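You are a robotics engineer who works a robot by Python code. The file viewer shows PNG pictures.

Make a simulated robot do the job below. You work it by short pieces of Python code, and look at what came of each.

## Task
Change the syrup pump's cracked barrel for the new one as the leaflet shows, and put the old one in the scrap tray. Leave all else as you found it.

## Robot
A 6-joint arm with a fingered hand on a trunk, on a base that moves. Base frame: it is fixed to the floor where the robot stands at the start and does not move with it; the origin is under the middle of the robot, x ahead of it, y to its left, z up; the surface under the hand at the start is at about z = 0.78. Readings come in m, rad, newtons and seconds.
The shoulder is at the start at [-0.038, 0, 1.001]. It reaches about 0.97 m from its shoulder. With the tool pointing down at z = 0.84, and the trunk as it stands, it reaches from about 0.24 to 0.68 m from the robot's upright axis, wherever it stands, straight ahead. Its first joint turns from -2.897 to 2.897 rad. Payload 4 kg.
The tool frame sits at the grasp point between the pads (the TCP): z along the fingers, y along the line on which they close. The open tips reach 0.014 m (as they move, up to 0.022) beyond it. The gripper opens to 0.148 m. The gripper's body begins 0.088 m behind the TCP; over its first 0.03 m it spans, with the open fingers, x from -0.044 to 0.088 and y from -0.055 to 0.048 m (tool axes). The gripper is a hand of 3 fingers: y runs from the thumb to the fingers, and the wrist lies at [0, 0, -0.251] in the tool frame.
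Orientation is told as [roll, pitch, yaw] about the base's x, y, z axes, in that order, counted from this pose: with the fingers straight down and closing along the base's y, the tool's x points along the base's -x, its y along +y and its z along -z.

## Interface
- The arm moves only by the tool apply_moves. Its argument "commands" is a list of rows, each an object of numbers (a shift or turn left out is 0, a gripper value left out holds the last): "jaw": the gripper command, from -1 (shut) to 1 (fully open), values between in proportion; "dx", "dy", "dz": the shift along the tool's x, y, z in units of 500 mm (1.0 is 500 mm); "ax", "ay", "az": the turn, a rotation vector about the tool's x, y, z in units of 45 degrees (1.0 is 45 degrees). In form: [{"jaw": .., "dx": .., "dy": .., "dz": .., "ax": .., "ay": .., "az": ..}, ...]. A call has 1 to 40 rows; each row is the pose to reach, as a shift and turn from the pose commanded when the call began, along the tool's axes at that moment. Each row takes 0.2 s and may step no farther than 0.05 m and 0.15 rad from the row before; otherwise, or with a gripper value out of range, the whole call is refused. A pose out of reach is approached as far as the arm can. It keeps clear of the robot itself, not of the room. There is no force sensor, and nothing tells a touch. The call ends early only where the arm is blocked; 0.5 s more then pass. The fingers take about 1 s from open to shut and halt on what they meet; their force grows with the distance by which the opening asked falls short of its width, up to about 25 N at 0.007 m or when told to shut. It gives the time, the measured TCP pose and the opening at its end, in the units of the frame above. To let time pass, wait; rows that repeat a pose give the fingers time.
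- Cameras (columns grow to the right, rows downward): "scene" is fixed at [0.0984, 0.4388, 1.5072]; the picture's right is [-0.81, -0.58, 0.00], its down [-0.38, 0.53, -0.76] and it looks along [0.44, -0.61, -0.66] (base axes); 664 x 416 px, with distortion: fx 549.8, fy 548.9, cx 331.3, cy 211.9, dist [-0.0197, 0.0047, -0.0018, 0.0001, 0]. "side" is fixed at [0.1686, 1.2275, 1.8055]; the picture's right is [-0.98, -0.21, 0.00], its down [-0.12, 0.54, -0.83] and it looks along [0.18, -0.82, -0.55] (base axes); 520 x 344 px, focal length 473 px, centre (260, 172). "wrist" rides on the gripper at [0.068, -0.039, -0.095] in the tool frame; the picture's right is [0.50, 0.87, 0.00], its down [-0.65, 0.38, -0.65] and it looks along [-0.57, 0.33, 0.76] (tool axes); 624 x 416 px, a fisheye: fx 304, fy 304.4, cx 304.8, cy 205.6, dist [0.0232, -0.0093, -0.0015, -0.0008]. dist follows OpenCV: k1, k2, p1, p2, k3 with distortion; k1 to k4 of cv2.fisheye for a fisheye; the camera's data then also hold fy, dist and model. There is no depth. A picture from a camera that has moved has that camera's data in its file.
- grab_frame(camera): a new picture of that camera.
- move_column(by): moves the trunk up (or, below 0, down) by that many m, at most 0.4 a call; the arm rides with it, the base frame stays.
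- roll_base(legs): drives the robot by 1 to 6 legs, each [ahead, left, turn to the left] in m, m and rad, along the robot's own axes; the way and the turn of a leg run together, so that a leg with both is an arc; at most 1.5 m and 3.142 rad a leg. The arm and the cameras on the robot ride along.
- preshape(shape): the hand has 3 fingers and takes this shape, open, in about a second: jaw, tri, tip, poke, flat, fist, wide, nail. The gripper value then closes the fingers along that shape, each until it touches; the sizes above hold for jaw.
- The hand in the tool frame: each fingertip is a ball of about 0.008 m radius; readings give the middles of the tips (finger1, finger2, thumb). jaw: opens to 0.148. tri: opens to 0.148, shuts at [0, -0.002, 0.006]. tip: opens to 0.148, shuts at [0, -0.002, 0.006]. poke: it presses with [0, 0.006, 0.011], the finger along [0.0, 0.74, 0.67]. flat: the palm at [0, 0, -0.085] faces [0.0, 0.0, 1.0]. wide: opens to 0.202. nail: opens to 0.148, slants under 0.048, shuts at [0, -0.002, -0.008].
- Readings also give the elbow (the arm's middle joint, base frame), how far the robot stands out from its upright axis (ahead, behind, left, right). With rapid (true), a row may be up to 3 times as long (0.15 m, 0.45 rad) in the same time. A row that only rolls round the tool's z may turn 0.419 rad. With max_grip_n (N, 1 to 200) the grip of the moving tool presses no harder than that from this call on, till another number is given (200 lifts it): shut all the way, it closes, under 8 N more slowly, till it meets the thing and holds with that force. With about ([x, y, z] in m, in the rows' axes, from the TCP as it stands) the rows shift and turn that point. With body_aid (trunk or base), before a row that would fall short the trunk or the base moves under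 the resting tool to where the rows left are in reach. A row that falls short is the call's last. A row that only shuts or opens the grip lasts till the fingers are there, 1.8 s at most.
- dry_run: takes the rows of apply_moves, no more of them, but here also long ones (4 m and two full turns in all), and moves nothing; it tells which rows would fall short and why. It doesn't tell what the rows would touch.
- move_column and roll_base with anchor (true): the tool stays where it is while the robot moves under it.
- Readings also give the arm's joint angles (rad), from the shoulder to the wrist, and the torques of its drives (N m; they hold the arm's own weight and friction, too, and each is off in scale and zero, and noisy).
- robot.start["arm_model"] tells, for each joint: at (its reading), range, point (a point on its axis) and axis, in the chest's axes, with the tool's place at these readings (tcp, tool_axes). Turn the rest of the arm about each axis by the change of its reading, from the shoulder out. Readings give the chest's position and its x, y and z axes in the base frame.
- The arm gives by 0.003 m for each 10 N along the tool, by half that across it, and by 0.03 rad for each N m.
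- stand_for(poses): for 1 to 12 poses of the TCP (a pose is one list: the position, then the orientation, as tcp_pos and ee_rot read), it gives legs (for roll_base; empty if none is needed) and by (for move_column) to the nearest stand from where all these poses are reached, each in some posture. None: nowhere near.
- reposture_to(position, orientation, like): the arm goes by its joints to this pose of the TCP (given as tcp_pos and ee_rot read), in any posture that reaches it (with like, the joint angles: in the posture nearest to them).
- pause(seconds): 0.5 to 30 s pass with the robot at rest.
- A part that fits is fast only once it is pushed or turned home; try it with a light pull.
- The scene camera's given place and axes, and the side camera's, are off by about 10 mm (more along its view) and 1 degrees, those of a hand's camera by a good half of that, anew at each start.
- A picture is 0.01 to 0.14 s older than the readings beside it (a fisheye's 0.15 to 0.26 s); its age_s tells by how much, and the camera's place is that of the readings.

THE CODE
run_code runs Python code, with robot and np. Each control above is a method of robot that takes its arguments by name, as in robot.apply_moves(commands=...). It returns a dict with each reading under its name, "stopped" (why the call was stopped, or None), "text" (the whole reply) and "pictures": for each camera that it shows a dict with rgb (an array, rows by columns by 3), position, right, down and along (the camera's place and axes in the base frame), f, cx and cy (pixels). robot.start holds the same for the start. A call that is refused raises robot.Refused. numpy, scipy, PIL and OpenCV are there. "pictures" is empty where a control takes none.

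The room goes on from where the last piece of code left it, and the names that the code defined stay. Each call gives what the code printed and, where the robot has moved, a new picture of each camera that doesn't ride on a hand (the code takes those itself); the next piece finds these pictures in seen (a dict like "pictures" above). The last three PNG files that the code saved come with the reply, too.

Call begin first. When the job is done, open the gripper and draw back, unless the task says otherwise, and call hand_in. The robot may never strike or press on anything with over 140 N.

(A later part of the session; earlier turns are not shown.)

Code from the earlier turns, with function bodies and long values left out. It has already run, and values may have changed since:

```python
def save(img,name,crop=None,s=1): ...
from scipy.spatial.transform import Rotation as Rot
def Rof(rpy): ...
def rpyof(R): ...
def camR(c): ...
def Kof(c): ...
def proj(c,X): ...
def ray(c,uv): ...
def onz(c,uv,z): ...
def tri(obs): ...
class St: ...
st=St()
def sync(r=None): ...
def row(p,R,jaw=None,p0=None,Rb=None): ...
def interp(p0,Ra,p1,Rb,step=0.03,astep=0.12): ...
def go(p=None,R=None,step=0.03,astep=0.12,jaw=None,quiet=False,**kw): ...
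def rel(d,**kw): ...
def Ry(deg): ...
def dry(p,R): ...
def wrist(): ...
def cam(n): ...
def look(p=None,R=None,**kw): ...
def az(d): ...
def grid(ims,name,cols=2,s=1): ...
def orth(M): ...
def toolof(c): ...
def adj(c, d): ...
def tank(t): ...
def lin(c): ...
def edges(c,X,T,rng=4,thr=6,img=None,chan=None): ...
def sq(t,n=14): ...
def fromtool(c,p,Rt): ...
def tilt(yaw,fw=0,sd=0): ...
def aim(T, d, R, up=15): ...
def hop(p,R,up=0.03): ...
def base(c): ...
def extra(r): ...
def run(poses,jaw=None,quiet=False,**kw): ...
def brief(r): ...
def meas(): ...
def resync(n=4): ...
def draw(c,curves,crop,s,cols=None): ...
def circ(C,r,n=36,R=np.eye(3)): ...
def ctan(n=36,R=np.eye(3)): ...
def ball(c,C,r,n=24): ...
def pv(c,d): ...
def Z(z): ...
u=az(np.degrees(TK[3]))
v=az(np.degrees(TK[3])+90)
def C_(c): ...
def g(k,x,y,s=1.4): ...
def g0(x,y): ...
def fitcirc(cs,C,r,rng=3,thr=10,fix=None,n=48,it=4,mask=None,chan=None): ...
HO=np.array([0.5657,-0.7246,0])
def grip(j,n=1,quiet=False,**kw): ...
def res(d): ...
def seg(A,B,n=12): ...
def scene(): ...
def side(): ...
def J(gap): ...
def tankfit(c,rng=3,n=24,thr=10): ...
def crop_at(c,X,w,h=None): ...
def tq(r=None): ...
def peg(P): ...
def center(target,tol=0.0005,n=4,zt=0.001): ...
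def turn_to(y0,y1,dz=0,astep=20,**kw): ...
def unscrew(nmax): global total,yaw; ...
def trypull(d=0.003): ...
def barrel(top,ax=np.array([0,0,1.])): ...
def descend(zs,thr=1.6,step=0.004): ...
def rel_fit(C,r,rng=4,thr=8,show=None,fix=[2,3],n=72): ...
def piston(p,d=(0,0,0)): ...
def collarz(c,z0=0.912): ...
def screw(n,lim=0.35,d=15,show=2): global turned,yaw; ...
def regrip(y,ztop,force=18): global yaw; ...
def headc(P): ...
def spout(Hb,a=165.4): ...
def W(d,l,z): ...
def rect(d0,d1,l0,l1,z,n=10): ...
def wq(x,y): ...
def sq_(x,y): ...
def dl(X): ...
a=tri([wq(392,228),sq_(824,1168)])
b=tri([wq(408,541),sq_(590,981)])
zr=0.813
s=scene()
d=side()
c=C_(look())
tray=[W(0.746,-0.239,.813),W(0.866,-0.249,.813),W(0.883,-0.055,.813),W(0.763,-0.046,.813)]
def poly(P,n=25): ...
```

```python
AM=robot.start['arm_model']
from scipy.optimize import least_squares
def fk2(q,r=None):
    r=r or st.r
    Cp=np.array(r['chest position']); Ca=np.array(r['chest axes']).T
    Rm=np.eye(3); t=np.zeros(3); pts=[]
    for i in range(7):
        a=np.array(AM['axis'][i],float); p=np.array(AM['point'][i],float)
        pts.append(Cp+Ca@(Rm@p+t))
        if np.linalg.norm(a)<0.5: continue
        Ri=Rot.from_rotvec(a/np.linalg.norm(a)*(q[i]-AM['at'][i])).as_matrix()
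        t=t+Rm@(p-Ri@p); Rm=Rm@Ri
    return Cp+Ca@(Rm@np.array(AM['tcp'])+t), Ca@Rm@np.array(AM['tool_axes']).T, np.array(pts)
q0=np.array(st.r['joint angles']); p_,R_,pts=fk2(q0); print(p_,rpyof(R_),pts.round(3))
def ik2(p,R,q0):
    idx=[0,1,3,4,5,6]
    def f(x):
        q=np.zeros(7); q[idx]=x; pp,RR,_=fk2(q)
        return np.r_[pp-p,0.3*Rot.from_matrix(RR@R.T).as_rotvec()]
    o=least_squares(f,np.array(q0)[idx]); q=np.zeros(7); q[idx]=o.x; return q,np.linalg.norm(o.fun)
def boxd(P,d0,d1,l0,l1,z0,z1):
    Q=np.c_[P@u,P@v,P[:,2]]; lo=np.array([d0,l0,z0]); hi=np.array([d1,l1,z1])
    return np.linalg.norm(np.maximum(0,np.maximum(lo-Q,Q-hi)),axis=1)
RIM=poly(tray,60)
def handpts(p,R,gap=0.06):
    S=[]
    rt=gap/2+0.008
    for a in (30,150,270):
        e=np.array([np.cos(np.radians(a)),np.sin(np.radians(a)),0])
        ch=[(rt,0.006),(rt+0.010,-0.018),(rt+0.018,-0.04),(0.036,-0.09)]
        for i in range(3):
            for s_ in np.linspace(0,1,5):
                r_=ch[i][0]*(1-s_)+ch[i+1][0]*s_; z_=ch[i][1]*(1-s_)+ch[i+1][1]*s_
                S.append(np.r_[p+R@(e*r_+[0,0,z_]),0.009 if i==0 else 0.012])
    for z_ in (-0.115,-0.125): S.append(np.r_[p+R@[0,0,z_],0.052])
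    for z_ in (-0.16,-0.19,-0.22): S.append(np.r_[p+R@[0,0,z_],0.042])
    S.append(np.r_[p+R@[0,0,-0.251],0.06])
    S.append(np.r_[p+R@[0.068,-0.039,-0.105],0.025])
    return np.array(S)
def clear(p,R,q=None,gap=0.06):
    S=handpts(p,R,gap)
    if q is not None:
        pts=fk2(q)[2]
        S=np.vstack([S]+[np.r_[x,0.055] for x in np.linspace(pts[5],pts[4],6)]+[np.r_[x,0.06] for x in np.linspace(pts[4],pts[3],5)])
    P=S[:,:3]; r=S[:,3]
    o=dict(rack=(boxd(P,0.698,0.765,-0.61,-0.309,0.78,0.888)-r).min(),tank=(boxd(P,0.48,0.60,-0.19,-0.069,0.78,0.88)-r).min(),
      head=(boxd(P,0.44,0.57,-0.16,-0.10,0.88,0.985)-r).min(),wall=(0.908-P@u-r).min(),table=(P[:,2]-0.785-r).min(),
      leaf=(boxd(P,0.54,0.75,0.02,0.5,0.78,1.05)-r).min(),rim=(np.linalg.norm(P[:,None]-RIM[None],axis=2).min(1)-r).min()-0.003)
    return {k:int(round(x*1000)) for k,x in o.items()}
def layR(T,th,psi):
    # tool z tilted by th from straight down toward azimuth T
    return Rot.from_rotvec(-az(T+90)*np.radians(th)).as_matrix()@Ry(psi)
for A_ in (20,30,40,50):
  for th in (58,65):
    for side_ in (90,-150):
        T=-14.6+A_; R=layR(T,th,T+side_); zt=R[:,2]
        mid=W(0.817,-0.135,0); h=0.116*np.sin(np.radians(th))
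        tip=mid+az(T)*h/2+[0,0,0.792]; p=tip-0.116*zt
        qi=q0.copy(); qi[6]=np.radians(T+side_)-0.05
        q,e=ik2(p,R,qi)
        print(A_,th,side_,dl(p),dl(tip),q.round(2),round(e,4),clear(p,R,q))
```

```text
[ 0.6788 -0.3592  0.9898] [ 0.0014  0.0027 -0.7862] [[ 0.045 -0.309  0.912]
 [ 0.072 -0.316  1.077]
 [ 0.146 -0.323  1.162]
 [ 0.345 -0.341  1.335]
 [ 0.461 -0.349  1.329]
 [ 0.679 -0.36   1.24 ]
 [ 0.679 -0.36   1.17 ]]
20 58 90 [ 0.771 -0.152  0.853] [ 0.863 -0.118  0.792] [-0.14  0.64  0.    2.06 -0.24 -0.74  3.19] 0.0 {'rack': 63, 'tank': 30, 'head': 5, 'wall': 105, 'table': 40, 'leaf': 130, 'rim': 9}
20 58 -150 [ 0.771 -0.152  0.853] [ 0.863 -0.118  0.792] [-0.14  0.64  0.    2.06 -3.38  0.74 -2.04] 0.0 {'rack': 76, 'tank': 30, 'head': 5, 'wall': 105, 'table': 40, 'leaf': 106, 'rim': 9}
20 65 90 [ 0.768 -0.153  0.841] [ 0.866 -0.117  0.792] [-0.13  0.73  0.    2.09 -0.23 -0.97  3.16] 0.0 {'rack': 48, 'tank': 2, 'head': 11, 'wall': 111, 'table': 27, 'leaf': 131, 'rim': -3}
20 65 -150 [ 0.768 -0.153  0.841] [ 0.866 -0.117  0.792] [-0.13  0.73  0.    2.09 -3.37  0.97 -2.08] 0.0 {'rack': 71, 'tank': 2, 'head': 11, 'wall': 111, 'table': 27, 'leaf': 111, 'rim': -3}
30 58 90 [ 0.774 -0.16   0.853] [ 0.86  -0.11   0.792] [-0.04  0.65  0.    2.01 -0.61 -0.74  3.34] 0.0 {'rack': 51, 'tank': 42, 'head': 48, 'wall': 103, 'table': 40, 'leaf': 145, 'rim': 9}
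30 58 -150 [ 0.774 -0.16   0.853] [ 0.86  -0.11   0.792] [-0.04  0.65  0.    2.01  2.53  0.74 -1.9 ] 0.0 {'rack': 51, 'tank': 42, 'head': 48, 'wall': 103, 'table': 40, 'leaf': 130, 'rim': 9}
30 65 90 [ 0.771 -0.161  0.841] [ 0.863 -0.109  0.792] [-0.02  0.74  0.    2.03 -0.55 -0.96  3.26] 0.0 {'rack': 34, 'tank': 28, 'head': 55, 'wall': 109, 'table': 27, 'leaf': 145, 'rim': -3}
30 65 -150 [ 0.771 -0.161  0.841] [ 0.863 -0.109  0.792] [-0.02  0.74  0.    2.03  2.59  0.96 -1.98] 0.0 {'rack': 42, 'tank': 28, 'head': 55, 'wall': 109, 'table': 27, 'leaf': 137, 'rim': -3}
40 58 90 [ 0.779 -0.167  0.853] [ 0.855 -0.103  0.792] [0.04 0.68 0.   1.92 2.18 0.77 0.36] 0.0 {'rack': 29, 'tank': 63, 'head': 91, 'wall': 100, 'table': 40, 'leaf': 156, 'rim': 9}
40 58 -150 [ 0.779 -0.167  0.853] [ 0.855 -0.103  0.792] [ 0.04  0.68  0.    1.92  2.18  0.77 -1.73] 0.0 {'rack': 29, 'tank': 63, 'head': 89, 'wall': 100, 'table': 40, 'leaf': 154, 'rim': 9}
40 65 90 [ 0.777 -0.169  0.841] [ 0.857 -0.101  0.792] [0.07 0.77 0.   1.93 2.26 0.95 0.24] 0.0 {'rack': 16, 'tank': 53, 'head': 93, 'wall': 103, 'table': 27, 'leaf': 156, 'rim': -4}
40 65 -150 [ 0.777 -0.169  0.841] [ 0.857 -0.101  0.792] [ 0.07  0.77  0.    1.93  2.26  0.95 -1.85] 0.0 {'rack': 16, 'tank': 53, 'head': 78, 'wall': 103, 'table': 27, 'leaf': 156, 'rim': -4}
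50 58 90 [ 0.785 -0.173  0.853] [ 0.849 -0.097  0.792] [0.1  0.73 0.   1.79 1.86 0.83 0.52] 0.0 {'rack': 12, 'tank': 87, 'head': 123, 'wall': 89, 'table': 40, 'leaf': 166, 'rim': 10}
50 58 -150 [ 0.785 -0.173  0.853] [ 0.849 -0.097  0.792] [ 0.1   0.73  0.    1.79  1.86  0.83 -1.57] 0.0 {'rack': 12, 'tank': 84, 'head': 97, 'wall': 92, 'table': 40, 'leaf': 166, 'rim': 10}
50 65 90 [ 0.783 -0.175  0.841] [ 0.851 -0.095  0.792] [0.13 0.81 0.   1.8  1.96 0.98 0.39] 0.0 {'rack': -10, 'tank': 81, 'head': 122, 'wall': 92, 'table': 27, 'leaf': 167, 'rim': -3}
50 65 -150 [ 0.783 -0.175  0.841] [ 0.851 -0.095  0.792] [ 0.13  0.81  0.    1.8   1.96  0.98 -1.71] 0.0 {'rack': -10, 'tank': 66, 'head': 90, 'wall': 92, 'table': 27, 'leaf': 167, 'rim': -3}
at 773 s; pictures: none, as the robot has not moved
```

```python
for A_ in (50,60,70,80):
  for th in (52,56,60):
    for side_ in (90,-150):
        T=-14.6+A_; R=layR(T,th,T+side_); zt=R[:,2]
        tip=W(0.823+0.05*np.cos(np.radians(A_+5)),-0.078,0.791); p=tip-0.116*zt
        qi=q0.copy(); qi[4]=1.5; qi[5]=0.9; qi[6]=0.5 if side_>0 else -1.5
        q,e=ik2(p,R,qi)
        print(A_,th,side_,dl(p),dl(tip),q.round(2),round(e,4),clear(p,R,q))
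```

```text
50 52 90 [ 0.793 -0.148  0.862] [ 0.852 -0.078  0.791] [0.03 0.69 0.   1.75 1.75 0.68 0.69] 0.0 {'rack': 48, 'tank': 94, 'head': 112, 'wall': 76, 'table': 50, 'leaf': 144, 'rim': 20}
50 52 -150 [ 0.793 -0.148  0.862] [ 0.852 -0.078  0.791] [ 0.03  0.69  0.    1.75  1.75  0.68 -1.4 ] 0.0 {'rack': 48, 'tank': 94, 'head': 108, 'wall': 85, 'table': 50, 'leaf': 144, 'rim': 20}
50 56 90 [ 0.79  -0.152  0.856] [ 0.852 -0.078  0.791] [0.05 0.72 0.   1.78 1.85 0.76 0.57] 0.0 {'rack': 35, 'tank': 86, 'head': 114, 'wall': 83, 'table': 43, 'leaf': 146, 'rim': 12}
50 56 -150 [ 0.79  -0.152  0.856] [ 0.852 -0.078  0.791] [ 0.05  0.72  0.    1.78  1.85  0.76 -1.52] 0.0 {'rack': 35, 'tank': 86, 'head': 101, 'wall': 88, 'table': 43, 'leaf': 146, 'rim': 12}
50 60 90 [ 0.787 -0.155  0.849] [ 0.852 -0.078  0.791] [0.07 0.75 0.   1.79 1.93 0.85 0.47] 0.0 {'rack': 21, 'tank': 79, 'head': 115, 'wall': 89, 'table': 36, 'leaf': 148, 'rim': 5}
50 60 -150 [ 0.787 -0.155  0.849] [ 0.852 -0.078  0.791] [ 0.07  0.75  0.    1.79  1.93  0.85 -1.62] 0.0 {'rack': 21, 'tank': 79, 'head': 95, 'wall': 89, 'table': 36, 'leaf': 148, 'rim': 5}
60 52 90 [ 0.798 -0.157  0.862] [ 0.844 -0.078  0.791] [0.08 0.75 0.   1.61 1.47 0.81 0.82] 0.0 {'rack': 32, 'tank': 116, 'head': 145, 'wall': 55, 'table': 50, 'leaf': 156, 'rim': 21}
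60 52 -150 [ 0.798 -0.157  0.862] [ 0.844 -0.078  0.791] [ 0.08  0.75  0.    1.61  1.47  0.81 -1.27] 0.0 {'rack': 32, 'tank': 110, 'head': 116, 'wall': 76, 'table': 50, 'leaf': 156, 'rim': 21}
60 56 90 [ 0.796 -0.161  0.856] [ 0.844 -0.078  0.791] [0.11 0.78 0.   1.62 1.56 0.87 0.71] 0.0 {'rack': 17, 'tank': 111, 'head': 145, 'wall': 61, 'table': 43, 'leaf': 160, 'rim': 14}
60 56 -150 [ 0.796 -0.161  0.856] [ 0.844 -0.078  0.791] [ 0.11  0.78  0.    1.62  1.56  0.87 -1.38] 0.0 {'rack': 17, 'tank': 100, 'head': 112, 'wall': 77, 'table': 43, 'leaf': 160, 'rim': 14}
60 60 90 [ 0.794 -0.165  0.849] [ 0.844 -0.078  0.791] [0.13 0.81 0.   1.63 1.63 0.94 0.62] 0.0 {'rack': 3, 'tank': 107, 'head': 144, 'wall': 66, 'table': 36, 'leaf': 164, 'rim': 7}
60 60 -150 [ 0.794 -0.165  0.849] [ 0.844 -0.078  0.791] [ 0.13  0.81  0.    1.63  1.63  0.94 -1.47] 0.0 {'rack': 3, 'tank': 89, 'head': 109, 'wall': 79, 'table': 36, 'leaf': 164, 'rim': 7}
70 52 90 [ 0.805 -0.164  0.862] [ 0.836 -0.078  0.791] [0.11 0.82 0.   1.43 1.25 0.96 0.91] 0.0 {'rack': 22, 'tank': 130, 'head': 164, 'wall': 34, 'table': 50, 'leaf': 161, 'rim': 24}
70 52 -150 [ 0.805 -0.164  0.862] [ 0.836 -0.078  0.791] [ 0.11  0.82  0.    1.43  1.25  0.96 -1.18] 0.0 {'rack': 22, 'tank': 119, 'head': 130, 'wall': 62, 'table': 50, 'leaf': 161, 'rim': 24}
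70 56 90 [ 0.803 -0.168  0.856] [ 0.836 -0.078  0.791] [0.14 0.86 0.   1.43 1.33 1.01 0.82] 0.0 {'rack': 5, 'tank': 129, 'head': 165, 'wall': 38, 'table': 43, 'leaf': 166, 'rim': 17}
70 56 -150 [ 0.803 -0.168  0.856] [ 0.836 -0.078  0.791] [ 0.14  0.86  0.    1.43  1.33  1.01 -1.27] 0.0 {'rack': 5, 'tank': 111, 'head': 129, 'wall': 64, 'table': 43, 'leaf': 166, 'rim': 17}
70 60 90 [ 0.802 -0.172  0.849] [ 0.836 -0.078  0.791] [0.16 0.89 0.   1.43 1.4  1.07 0.75] 0.0 {'rack': -10, 'tank': 128, 'head': 166, 'wall': 42, 'table': 36, 'leaf': 171, 'rim': 9}
70 60 -150 [ 0.802 -0.172  0.849] [ 0.836 -0.078  0.791] [ 0.16  0.89  0.    1.43  1.4   1.07 -1.34] 0.0 {'rack': -10, 'tank': 104, 'head': 129, 'wall': 65, 'table': 36, 'leaf': 171, 'rim': 9}
80 52 90 [ 0.812 -0.168  0.862] [ 0.827 -0.078  0.791] [0.13 0.92 0.   1.21 1.09 1.12 0.97] 0.0 {'rack': 22, 'tank': 144, 'head': 180, 'wall': 15, 'table': 50, 'leaf': 165, 'rim': 28}
80 52 -150 [ 0.812 -0.168  0.862] [ 0.827 -0.078  0.791] [ 0.13  0.92  0.    1.21  1.09  1.12 -1.12] 0.0 {'rack': 22, 'tank': 132, 'head': 148, 'wall': 45, 'table': 50, 'leaf': 165, 'rim': 28}
80 56 90 [ 0.811 -0.173  0.856] [ 0.827 -0.078  0.791] [0.15 0.96 0.   1.2  1.15 1.17 0.91] 0.0 {'rack': 6, 'tank': 144, 'head': 181, 'wall': 17, 'table': 43, 'leaf': 170, 'rim': 21}
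80 56 -150 [ 0.811 -0.173  0.856] [ 0.827 -0.078  0.791] [ 0.15  0.96  0.    1.2   1.15  1.17 -1.18] 0.0 {'rack': 6, 'tank': 128, 'head': 150, 'wall': 46, 'table': 43, 'leaf': 170, 'rim': 21}
80 60 90 [ 0.81  -0.177  0.849] [ 0.827 -0.078  0.791] [0.17 1.   0.   1.19 1.21 1.22 0.86] 0.0 {'rack': -9, 'tank': 144, 'head': 183, 'wall': 18, 'table': 36, 'leaf': 176, 'rim': 13}
80 60 -150 [ 0.81  -0.177  0.849] [ 0.827 -0.078  0.791] [ 0.17  1.    0.    1.19  1.21  1.22 -1.24] 0.0 {'rack': -9, 'tank': 124, 'head': 153, 'wall': 47, 'table': 36, 'leaf': 176, 'rim': 13}
at 773 s; pictures: none, as the robot has not moved
```

```python
print(HO)
go([0.66,-0.40,1.02],Ry(-14.6),quiet=True)
go([HO[0],HO[1],1.0],quiet=True,jaw=J(0.058))
go([HO[0],HO[1],0.93],step=0.02,quiet=True)
c,f,e=rel_fit(np.array([0.566,-0.7244,0.899]),0.020)
save(draw(c,[circ(f[:3],0.020)],(150,60,470,340),3),'a.png')
```

```text
[ 0.5657 -0.7246  0.    ]
tool [ 0.565  -0.7261  0.9291] obj (array([ 0.5669, -0.7235,  0.899 ,  0.02  ]), np.float64(0.28), 72) obj-tool mm [  2.    2.7 -30.1]
at 779 s; pictures: scene, side, a.png
```

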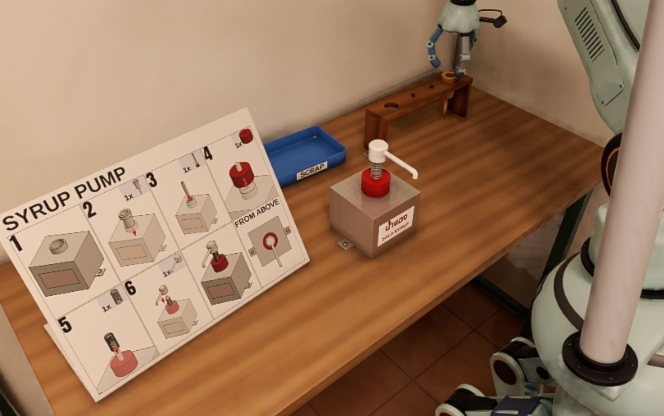

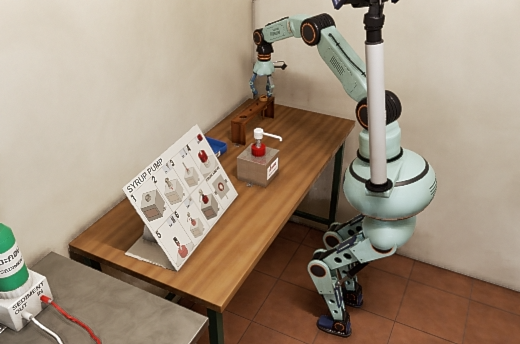

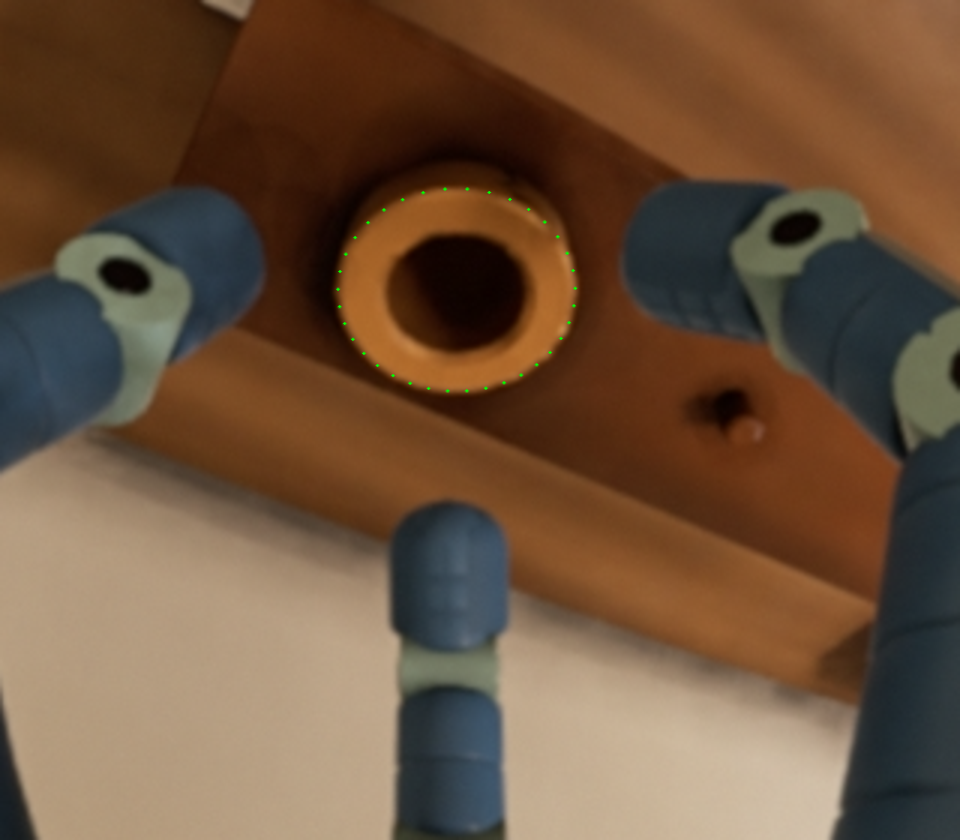

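```python
go([st.p[0]+0.0012,st.p[1]+0.0016,0.912],step=0.008,quiet=True,jaw=J(0.052))
c,f,e=rel_fit(f[:3],0.020)
rel([e[0]*0.7,e[1]*0.7,0],quiet=True)
tq()
descend([0.908,0.906,0.904,0.9025,0.901,0.900],thr=1.2)
print(st.p,st.r['tcp_pos'])
c,f,e=rel_fit(f[:3],0.020)
save(draw(c,[circ(f[:3],0.020)],(150,60,470,340),3),'a.png')
```

```text
tool [ 0.5661 -0.7227  0.9117] obj (array([ 0.5668, -0.7232,  0.899 ,  0.02  ]), np.float64(0.28), 74) obj-tool mm [  0.7  -0.5 -12.7]
cmdz 0.9120 err [-1.4 -0.  -0.5] tq [1.73, -24.03, 0.31, -7.17, -0.03, 0.03, -0.02] gap 0.0516 tipz 0.0059 rot [ -0.2   0.1 -14.5]
cmdz 0.9080 err [ 0.3 -0.7 -0.4] tq [2.11, -24.72, 0.12, -6.82, -0.03, -0.09, -0.04] gap 0.0516 tipz 0.0059 rot [ -0.2   0.1 -14.5]
cmdz 0.9060 err [ 0.6 -1.2 -1.2] tq [2.03, -24.03, 0.14, -6.86, -0.02, -0.09, -0.03] gap 0.0516 tipz 0.0059 rot [ -0.2   0.1 -14.5]
cmdz 0.9040 err [-0.4 -0.   0.2] tq [1.79, -24.13, 0.12, -6.78, -0.02, -0.1, -0.04] gap 0.0516 tipz 0.0059 rot [ -0.2   0.1 -14.5]
cmdz 0.9025 err [-1.  -0.2  1.3] tq [2.09, -23.83, 0.23, -7.03, 0.01, 0.05, -0.03] gap 0.0516 tipz 0.0059 rot [ -0.1   0.1 -14.5]
cmdz 0.9010 err [-0.6  0.2  2.6] tq [1.09, -21.11, 0.05, -5.87, 0.2, -0.22, -0.03] gap 0.0517 tipz 0.0059 rot [ -0.1   0.1 -14.5]
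contact
[ 0.5674 -0.7234  0.901 ] [0.5668, -0.7232, 0.9036]
tool [ 0.5671 -0.7236  0.9033] obj (array([ 0.5675, -0.7234,  0.899 ,  0.02  ]), np.float64(0.54), 74) obj-tool mm [ 0.4  0.2 -4.3]
at 784 s; pictures: scene, side, a.png
```

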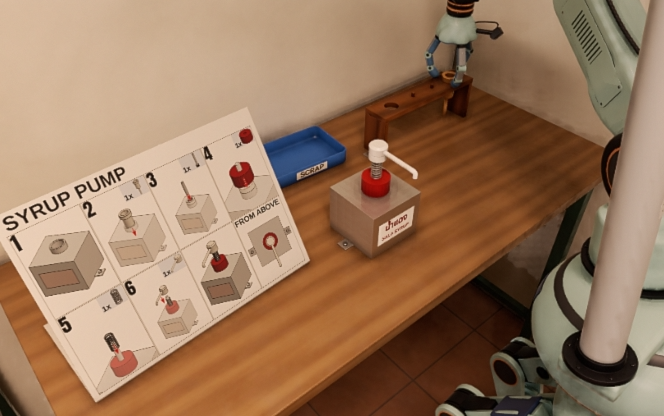

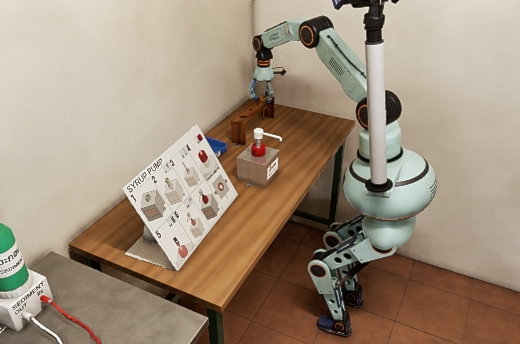

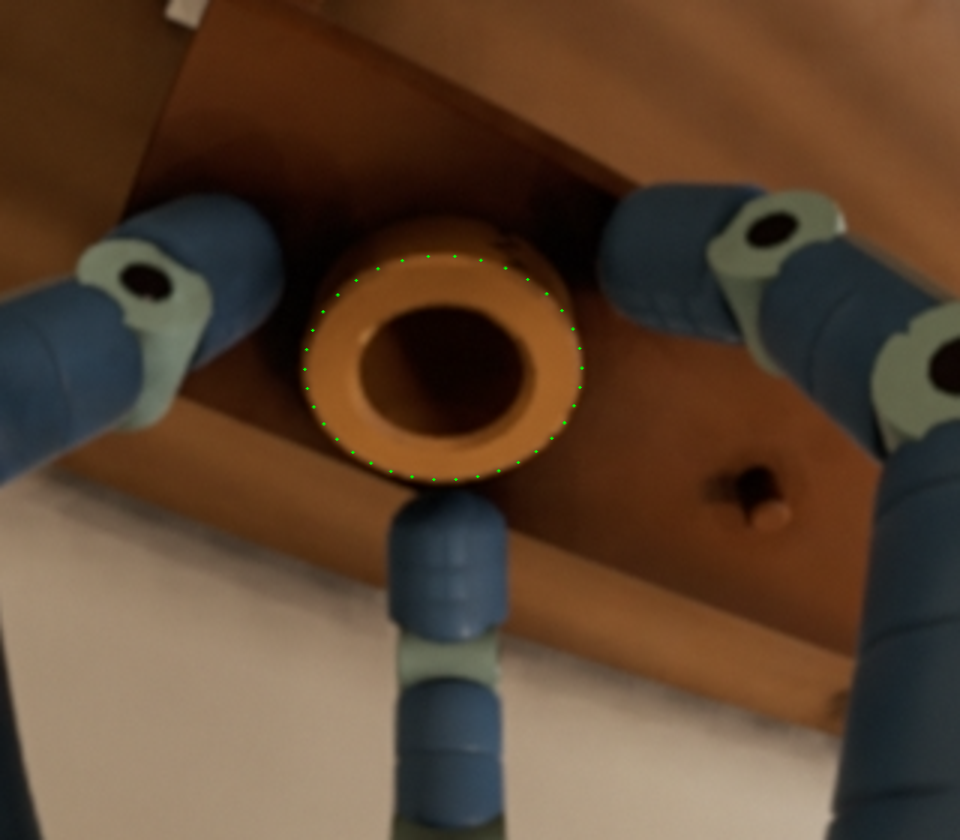

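```python
go([st.p[0],st.p[1],0.9025],quiet=True); tq()
grip(-1,max_grip_n=14)
c0=C_(look())
rel([0,0,0.045],step=0.005,quiet=True); tq()
c1=C_(look())
print(st.r['finger_gap'])
if st.r['finger_gap']>0.03:
    rel([0,0,0.095],step=0.012,quiet=True); tq()
c2=C_(look())
grid([c0,c1,c2],'a.png',3)
s=scene(); save(draw(s,barrel(np.array(st.r['tcp_pos'])-[0,0,0.004]),(380,0,540,140),5),'b.png')
```

```text
cmdz 0.9025 err [-0.5  0.1  1.3] tq [1.54, -22.52, -0.01, -5.5, 0.2, -0.14, -0.02] gap 0.0515 tipz 0.0058 rot [ -0.1   0.1 -14.5]
jaw -1 gap 0.0359 [[0.022, 0.0116, 0.0044], [-0.0204, 0.0135, 0.0049], [-0.0006, -0.0252, 0.0059]] [0.5668, -0.7237, 0.9018]
cmdz 0.9475 err [-1.6 -0.1 -0.1] tq [1.78, -23.55, 0.11, -7.19, 0.01, 0.03, -0.03] gap 0.0359 tipz 0.0047 rot [ -0.2   0.1 -14.5]
0.0358
cmdz 1.0425 err [-0.2  0.6 -0.7] tq [1.95, -23.0, -0.05, -7.68, 0.04, 0.04, -0.07] gap 0.0358 tipz 0.0049 rot [ -0.2   0.  -14.5]
at 791 s; pictures: scene, side, a.png, b.png
```

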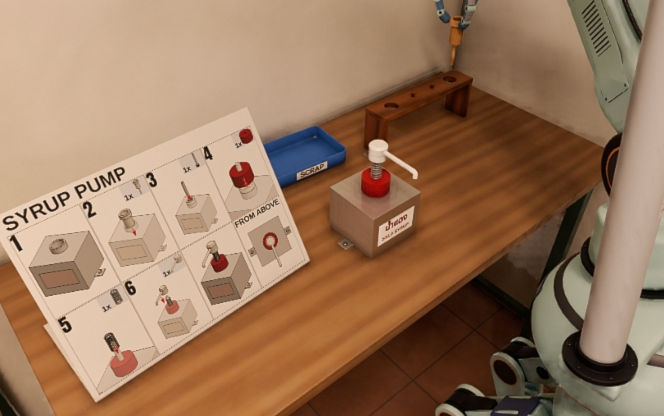

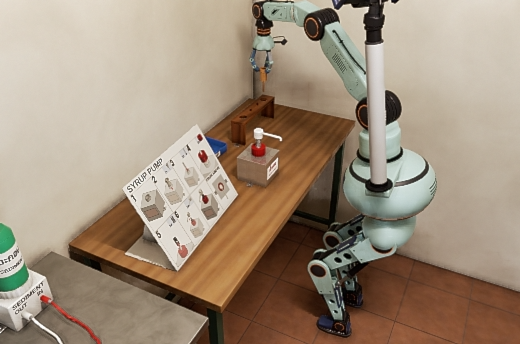

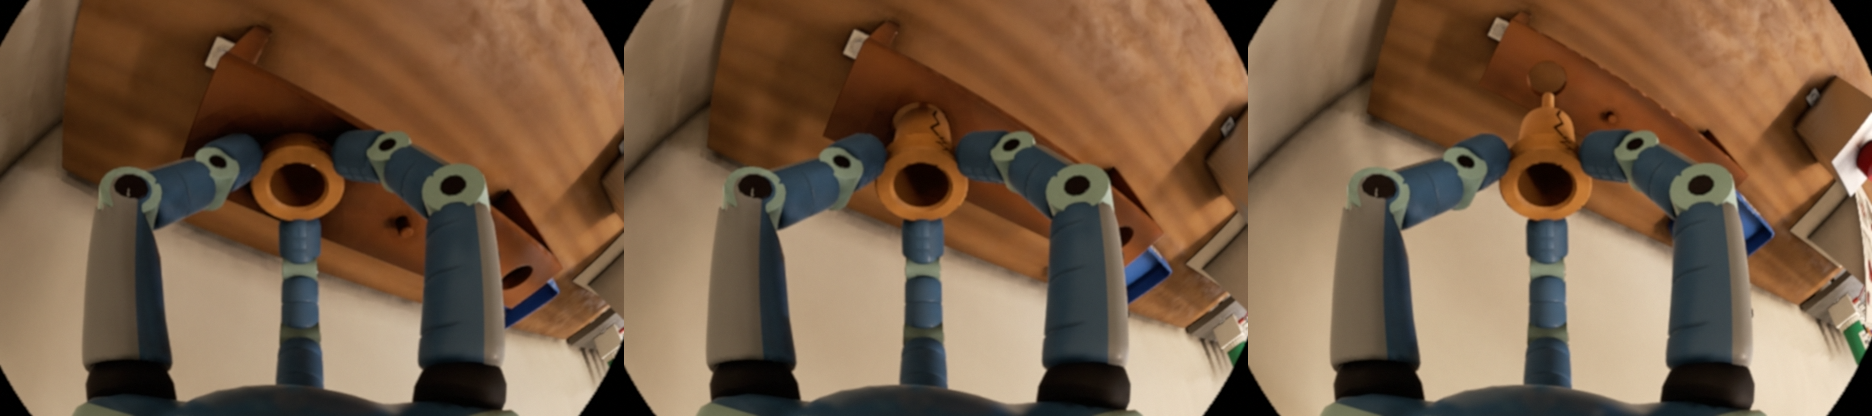

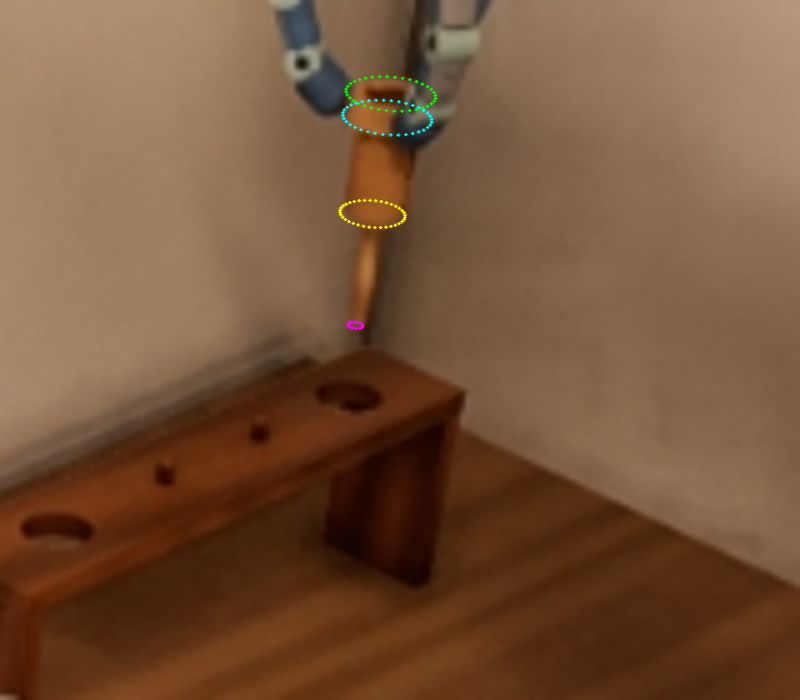

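```python
A_=52; th=55; T=-14.6+A_; psi=T-150
RL=layR(T,th,psi); tipL=W(0.855,-0.084,0.791); pL=tipL-0.117*RL[:,2]
print(dl(pL),psi)
w1=W(0.73,-0.22,1.05)
path=interp(st.p,st.R,w1,Ry(psi),0.03,0.12)
n1=len(path)
pU=pL+[0,0,0.12]-0.02*u
path2=interp(w1,Ry(psi),pU,RL,0.02,0.07)
path3=interp(pU,RL,pL,RL,0.02,0.07)
q=np.array(st.r['joint angles'])
for k,(p,R) in enumerate(path+path2+path3):
    q,e=ik2(p,R,q); tip=p+0.117*R[:,2]
    if k%2==0 or k==len(path+path2+path3)-1: print(k,dl(p),dl(tip),q.round(2),round(e,4),clear(p,R,q,0.04))
print(n1,len(path2),len(path3))
print(robot.dry_run(commands=[row(p,R) for p,R in path+path2+path3][:40])['text'])
```

```text
[ 0.796 -0.16   0.858] -112.6
0 [ 0.731 -0.534  1.043] [ 0.731 -0.534  0.926] [ 0.44  0.61  0.    1.    0.07  1.38 -1.9 ] 0.0 {'rack': 140, 'tank': 370, 'head': 348, 'wall': 117, 'table': 243, 'leaf': 446, 'rim': 347}
2 [ 0.731 -0.489  1.044] [ 0.731 -0.489  0.927] [ 0.37  0.54  0.    1.1   0.06  1.34 -1.6 ] 0.0 {'rack': 141, 'tank': 330, 'head': 325, 'wall': 117, 'table': 244, 'leaf': 440, 'rim': 311}
4 [ 0.731 -0.445  1.045] [ 0.731 -0.445  0.928] [ 0.29  0.5   0.    1.18  0.05  1.31 -1.3 ] 0.0 {'rack': 142, 'tank': 294, 'head': 286, 'wall': 117, 'table': 245, 'leaf': 413, 'rim': 279}
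6 [ 0.731 -0.4    1.046] [ 0.731 -0.4    0.929] [ 0.22  0.46  0.    1.23  0.04  1.28 -0.99] 0.0 {'rack': 143, 'tank': 264, 'head': 253, 'wall': 117, 'table': 246, 'leaf': 365, 'rim': 252}
8 [ 0.731 -0.355  1.047] [ 0.731 -0.355  0.93 ] [ 0.13  0.44  0.    1.27  0.02  1.27 -0.68] 0.0 {'rack': 144, 'tank': 239, 'head': 222, 'wall': 117, 'table': 247, 'leaf': 319, 'rim': 233}
10 [ 0.73  -0.31   1.048] [ 0.73  -0.31   0.931] [ 0.05  0.42  0.    1.29  0.01  1.27 -0.36] 0.0 {'rack': 145, 'tank': 222, 'head': 194, 'wall': 118, 'table': 248, 'leaf': 271, 'rim': 221}
12 [ 0.73  -0.265  1.049] [ 0.73  -0.265  0.932] [-0.03  0.42  0.    1.28 -0.01  1.27 -0.05] 0.0 {'rack': 147, 'tank': 198, 'head': 171, 'wall': 118, 'table': 249, 'leaf': 219, 'rim': 218}
14 [ 0.73 -0.22  1.05] [ 0.73  -0.22   0.933] [-0.12  0.43  0.    1.27 -0.02  1.28  0.27] 0.0 {'rack': 159, 'tank': 186, 'head': 146, 'wall': 118, 'table': 250, 'leaf': 172, 'rim': 219}
16 [ 0.737 -0.211  1.04 ] [ 0.746 -0.199  0.924] [-0.08  0.39  0.    1.37  0.1   1.12  0.19] 0.0 {'rack': 152, 'tank': 179, 'head': 141, 'wall': 129, 'table': 238, 'leaf': 172, 'rim': 207}
18 [ 0.743 -0.203  1.029] [ 0.763 -0.178  0.917] [-0.05  0.36  0.    1.47  0.24  0.97  0.08] 0.0 {'rack': 146, 'tank': 173, 'head': 138, 'wall': 132, 'table': 226, 'leaf': 171, 'rim': 195}
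20 [ 0.75  -0.194  1.019] [ 0.779 -0.157  0.912] [-0.02  0.35  0.    1.56  0.42  0.84 -0.08] 0.0 {'rack': 142, 'tank': 169, 'head': 133, 'wall': 129, 'table': 214, 'leaf': 170, 'rim': 184}
22 [ 0.756 -0.185  1.009] [ 0.794 -0.137  0.909] [ 0.01  0.35  0.    1.64  0.66  0.74 -0.31] 0.0 {'rack': 139, 'tank': 165, 'head': 130, 'wall': 126, 'table': 202, 'leaf': 168, 'rim': 173}
24 [ 0.763 -0.177  0.999] [ 0.808 -0.118  0.908] [ 0.04  0.36  0.    1.72  0.95  0.68 -0.59] 0.0 {'rack': 133, 'tank': 159, 'head': 129, 'wall': 120, 'table': 191, 'leaf': 166, 'rim': 161}
26 [ 0.769 -0.168  0.988] [ 0.822 -0.101  0.909] [ 0.06  0.4   0.    1.78  1.27  0.69 -0.9 ] 0.0 {'rack': 125, 'tank': 150, 'head': 129, 'wall': 114, 'table': 180, 'leaf': 164, 'rim': 149}
28 [ 0.776 -0.16   0.978] [ 0.835 -0.084  0.911] [ 0.08  0.45  0.    1.82  1.54  0.76 -1.18] 0.0 {'rack': 118, 'tank': 143, 'head': 117, 'wall': 106, 'table': 169, 'leaf': 158, 'rim': 138}
30 [ 0.782 -0.16   0.944] [ 0.841 -0.084  0.877] [ 0.08  0.53  0.    1.8   1.61  0.76 -1.27] 0.0 {'rack': 91, 'tank': 128, 'head': 105, 'wall': 100, 'table': 135, 'leaf': 158, 'rim': 104}
32 [ 0.787 -0.16   0.91 ] [ 0.846 -0.084  0.842] [ 0.08  0.6   0.    1.78  1.67  0.76 -1.35] 0.0 {'rack': 63, 'tank': 115, 'head': 101, 'wall': 94, 'table': 101, 'leaf': 159, 'rim': 71}
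34 [ 0.793 -0.16   0.875] [ 0.852 -0.084  0.808] [ 0.07  0.68  0.    1.75  1.72  0.76 -1.42] 0.0 {'rack': 39, 'tank': 103, 'head': 106, 'wall': 89, 'table': 66, 'leaf': 160, 'rim': 39}
35 [ 0.796 -0.16   0.858] [ 0.855 -0.084  0.791] [ 0.07  0.72  0.    1.73  1.74  0.77 -1.45] 0.0 {'rack': 28, 'tank': 99, 'head': 109, 'wall': 86, 'table': 49, 'leaf': 160, 'rim': 24}
15 14 7
every row is in reach
fingertips at the last pose, as now bent (base frame): [[0.745, -0.344, 0.875], [0.741, -0.374, 0.845], [0.715, -0.34, 0.844]]
at 791 s; pictures: scene, side
```

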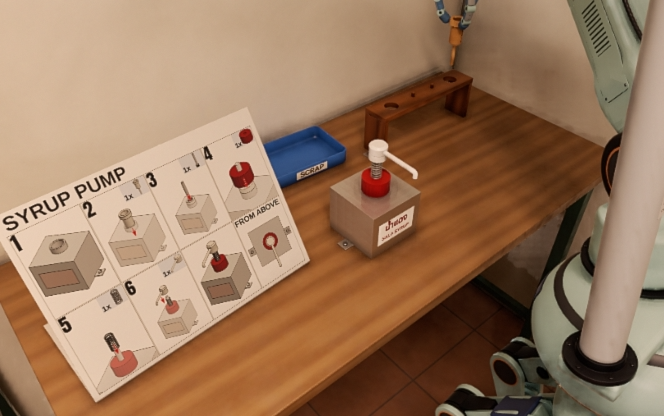

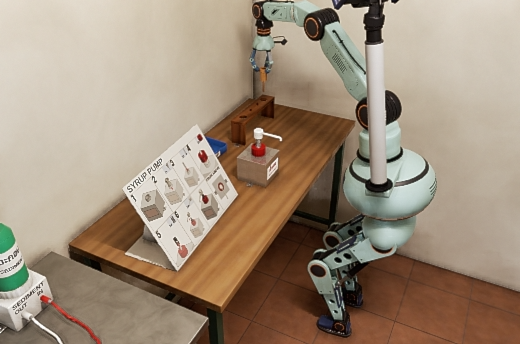

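```python
r=run(path)
if not r['stopped']: r=run(path2)
c=C_(look()); s=scene(); d=side()
p=np.array(st.r['tcp_pos']); ax=-st.R[:,2]
save(draw(c,[poly(tray)]+barrel(p-0.004*ax,ax),(0,0,624,416),2),'a.png')
save(draw(s,[poly(tray)]+barrel(p-0.004*ax,ax),(220,0,520,240),4),'b.png')
print(st.r['joint angles'],st.r['finger_gap'])
```

```text
t 794.7 tcp [0.6508, -0.3973, 1.049] err mm [-0.1 -0.2 -1. ] rot [   0.2   -0.1 -112.6] gap 0.0358 stop None
t 797.8 tcp [0.7124, -0.351, 0.9785] err mm [ 1.7 -0.8  0.4] rot [ 35.5  45.3 -97.7] gap 0.0358 stop None
[0.079, 0.452, 0.0, 1.815, 1.545, 0.757, -1.176] 0.0358
at 798 s; pictures: scene, side, a.png, b.png
```

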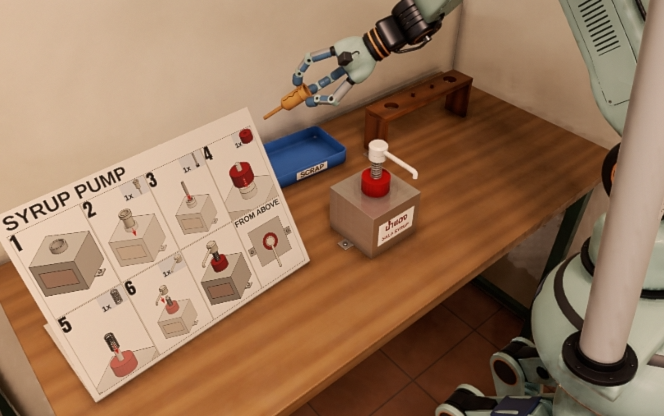

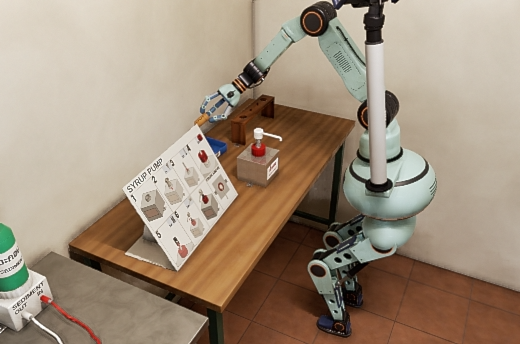

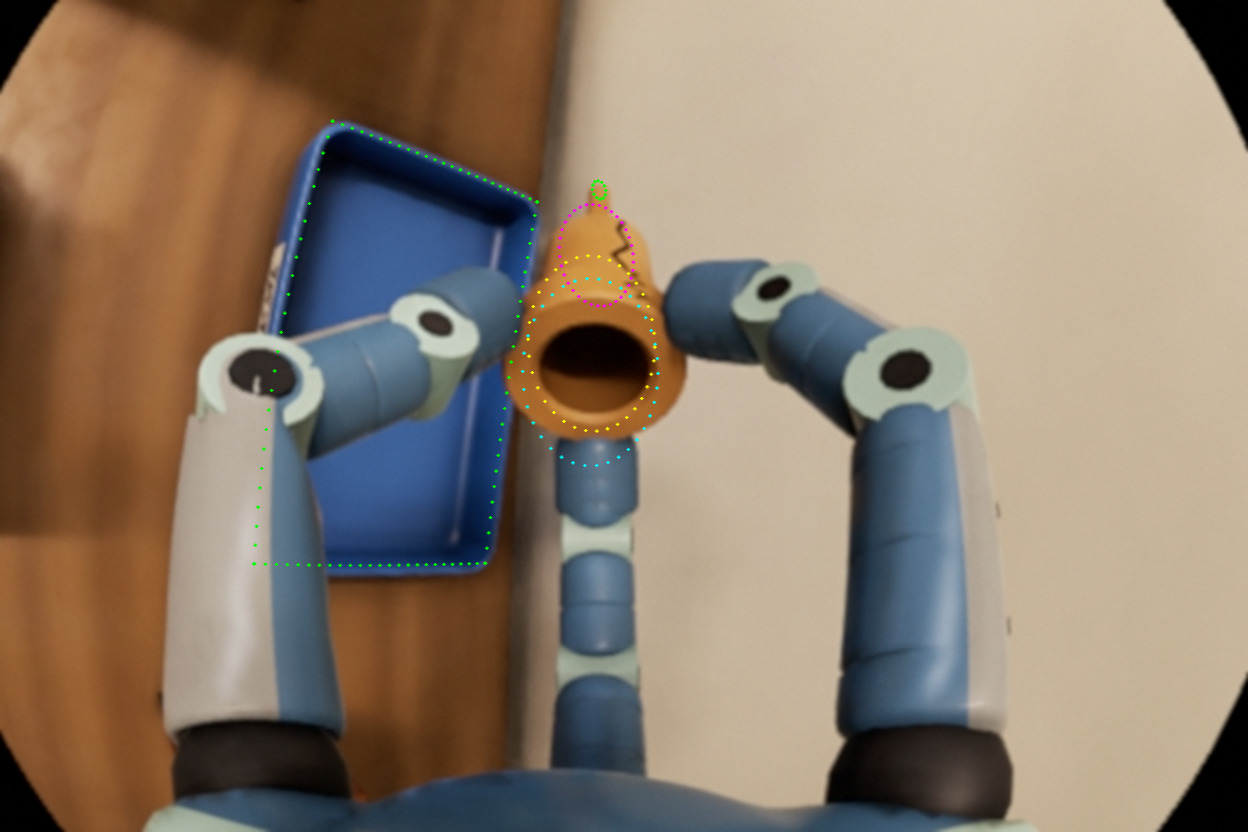

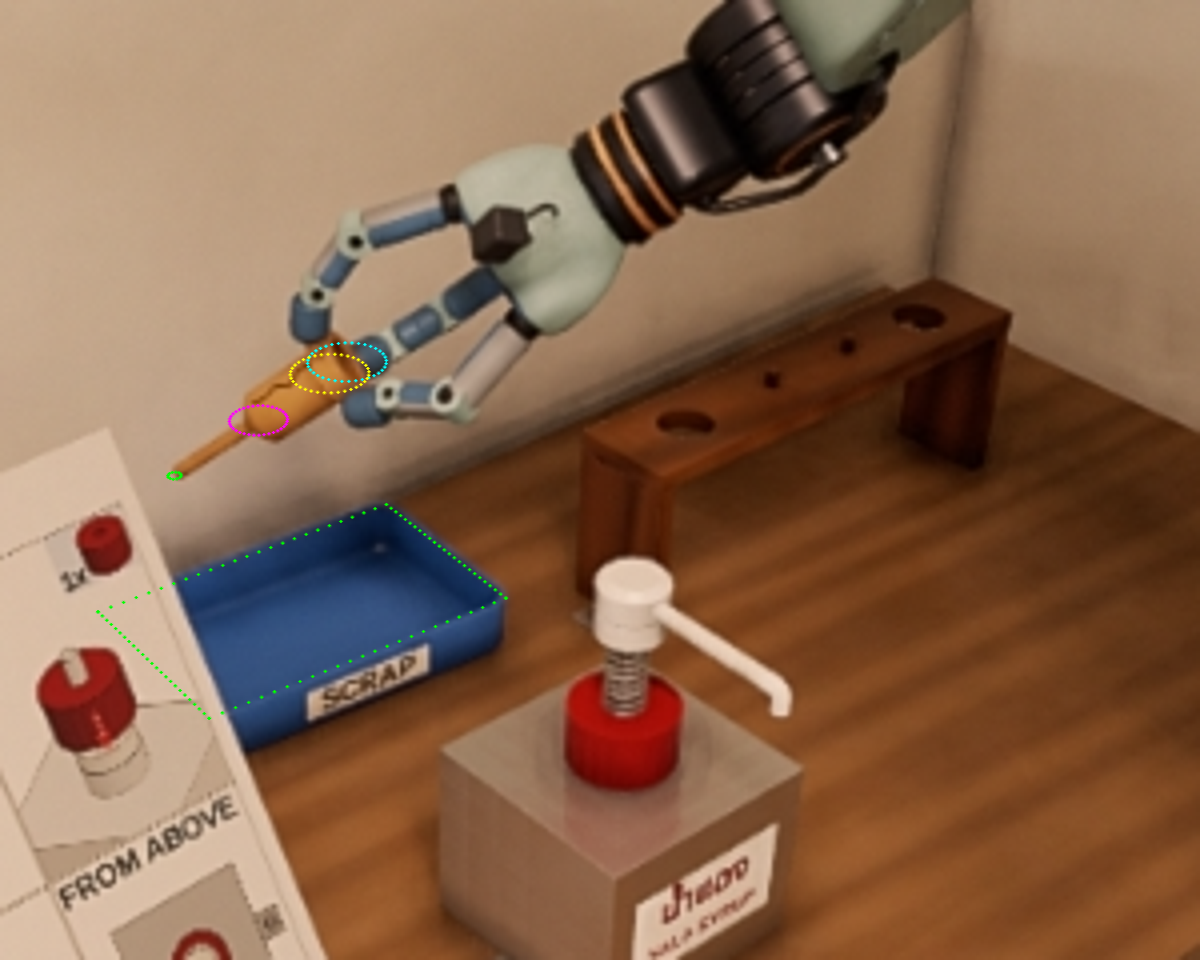

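```python
go(pL+[0,0,0.02],RL,step=0.012); tq()
c=C_(look()); s=scene(); d=side()
p=np.array(st.r['tcp_pos']); ax=-st.R[:,2]
tipm=np.array([p-0.117*ax]); foot=tipm.copy(); foot[0,2]=0.785
save(draw(c,[poly(tray),tipm,circ(foot[0],0.005,12)],(0,0,624,416),2),'a.png')
save(draw(s,[poly(tray),tipm],(220,0,520,240),4),'b.png')
save(d,'c.png',(170,60,330,200),6)
print(st.r['joint angles'],st.r['finger_gap'])
```

```text
t 800.5 tcp [0.731, -0.3569, 0.8771] err mm [ 1.  -1.7 -1. ] rot [ 35.4  45.3 -97.6] gap 0.0358 stop None
cmdz 0.8781 err [ 1.  -1.7 -1. ] tq [0.12, -22.68, -0.11, -5.06, 0.53, 0.59, -0.02] gap 0.0358 tipz 0.0045 rot [ 35.4  45.3 -97.6]
[0.075, 0.684, 0.0, 1.738, 1.71, 0.764, -1.401] 0.0358
at 801 s; pictures: scene, side, a.png, b.png, c.png
```

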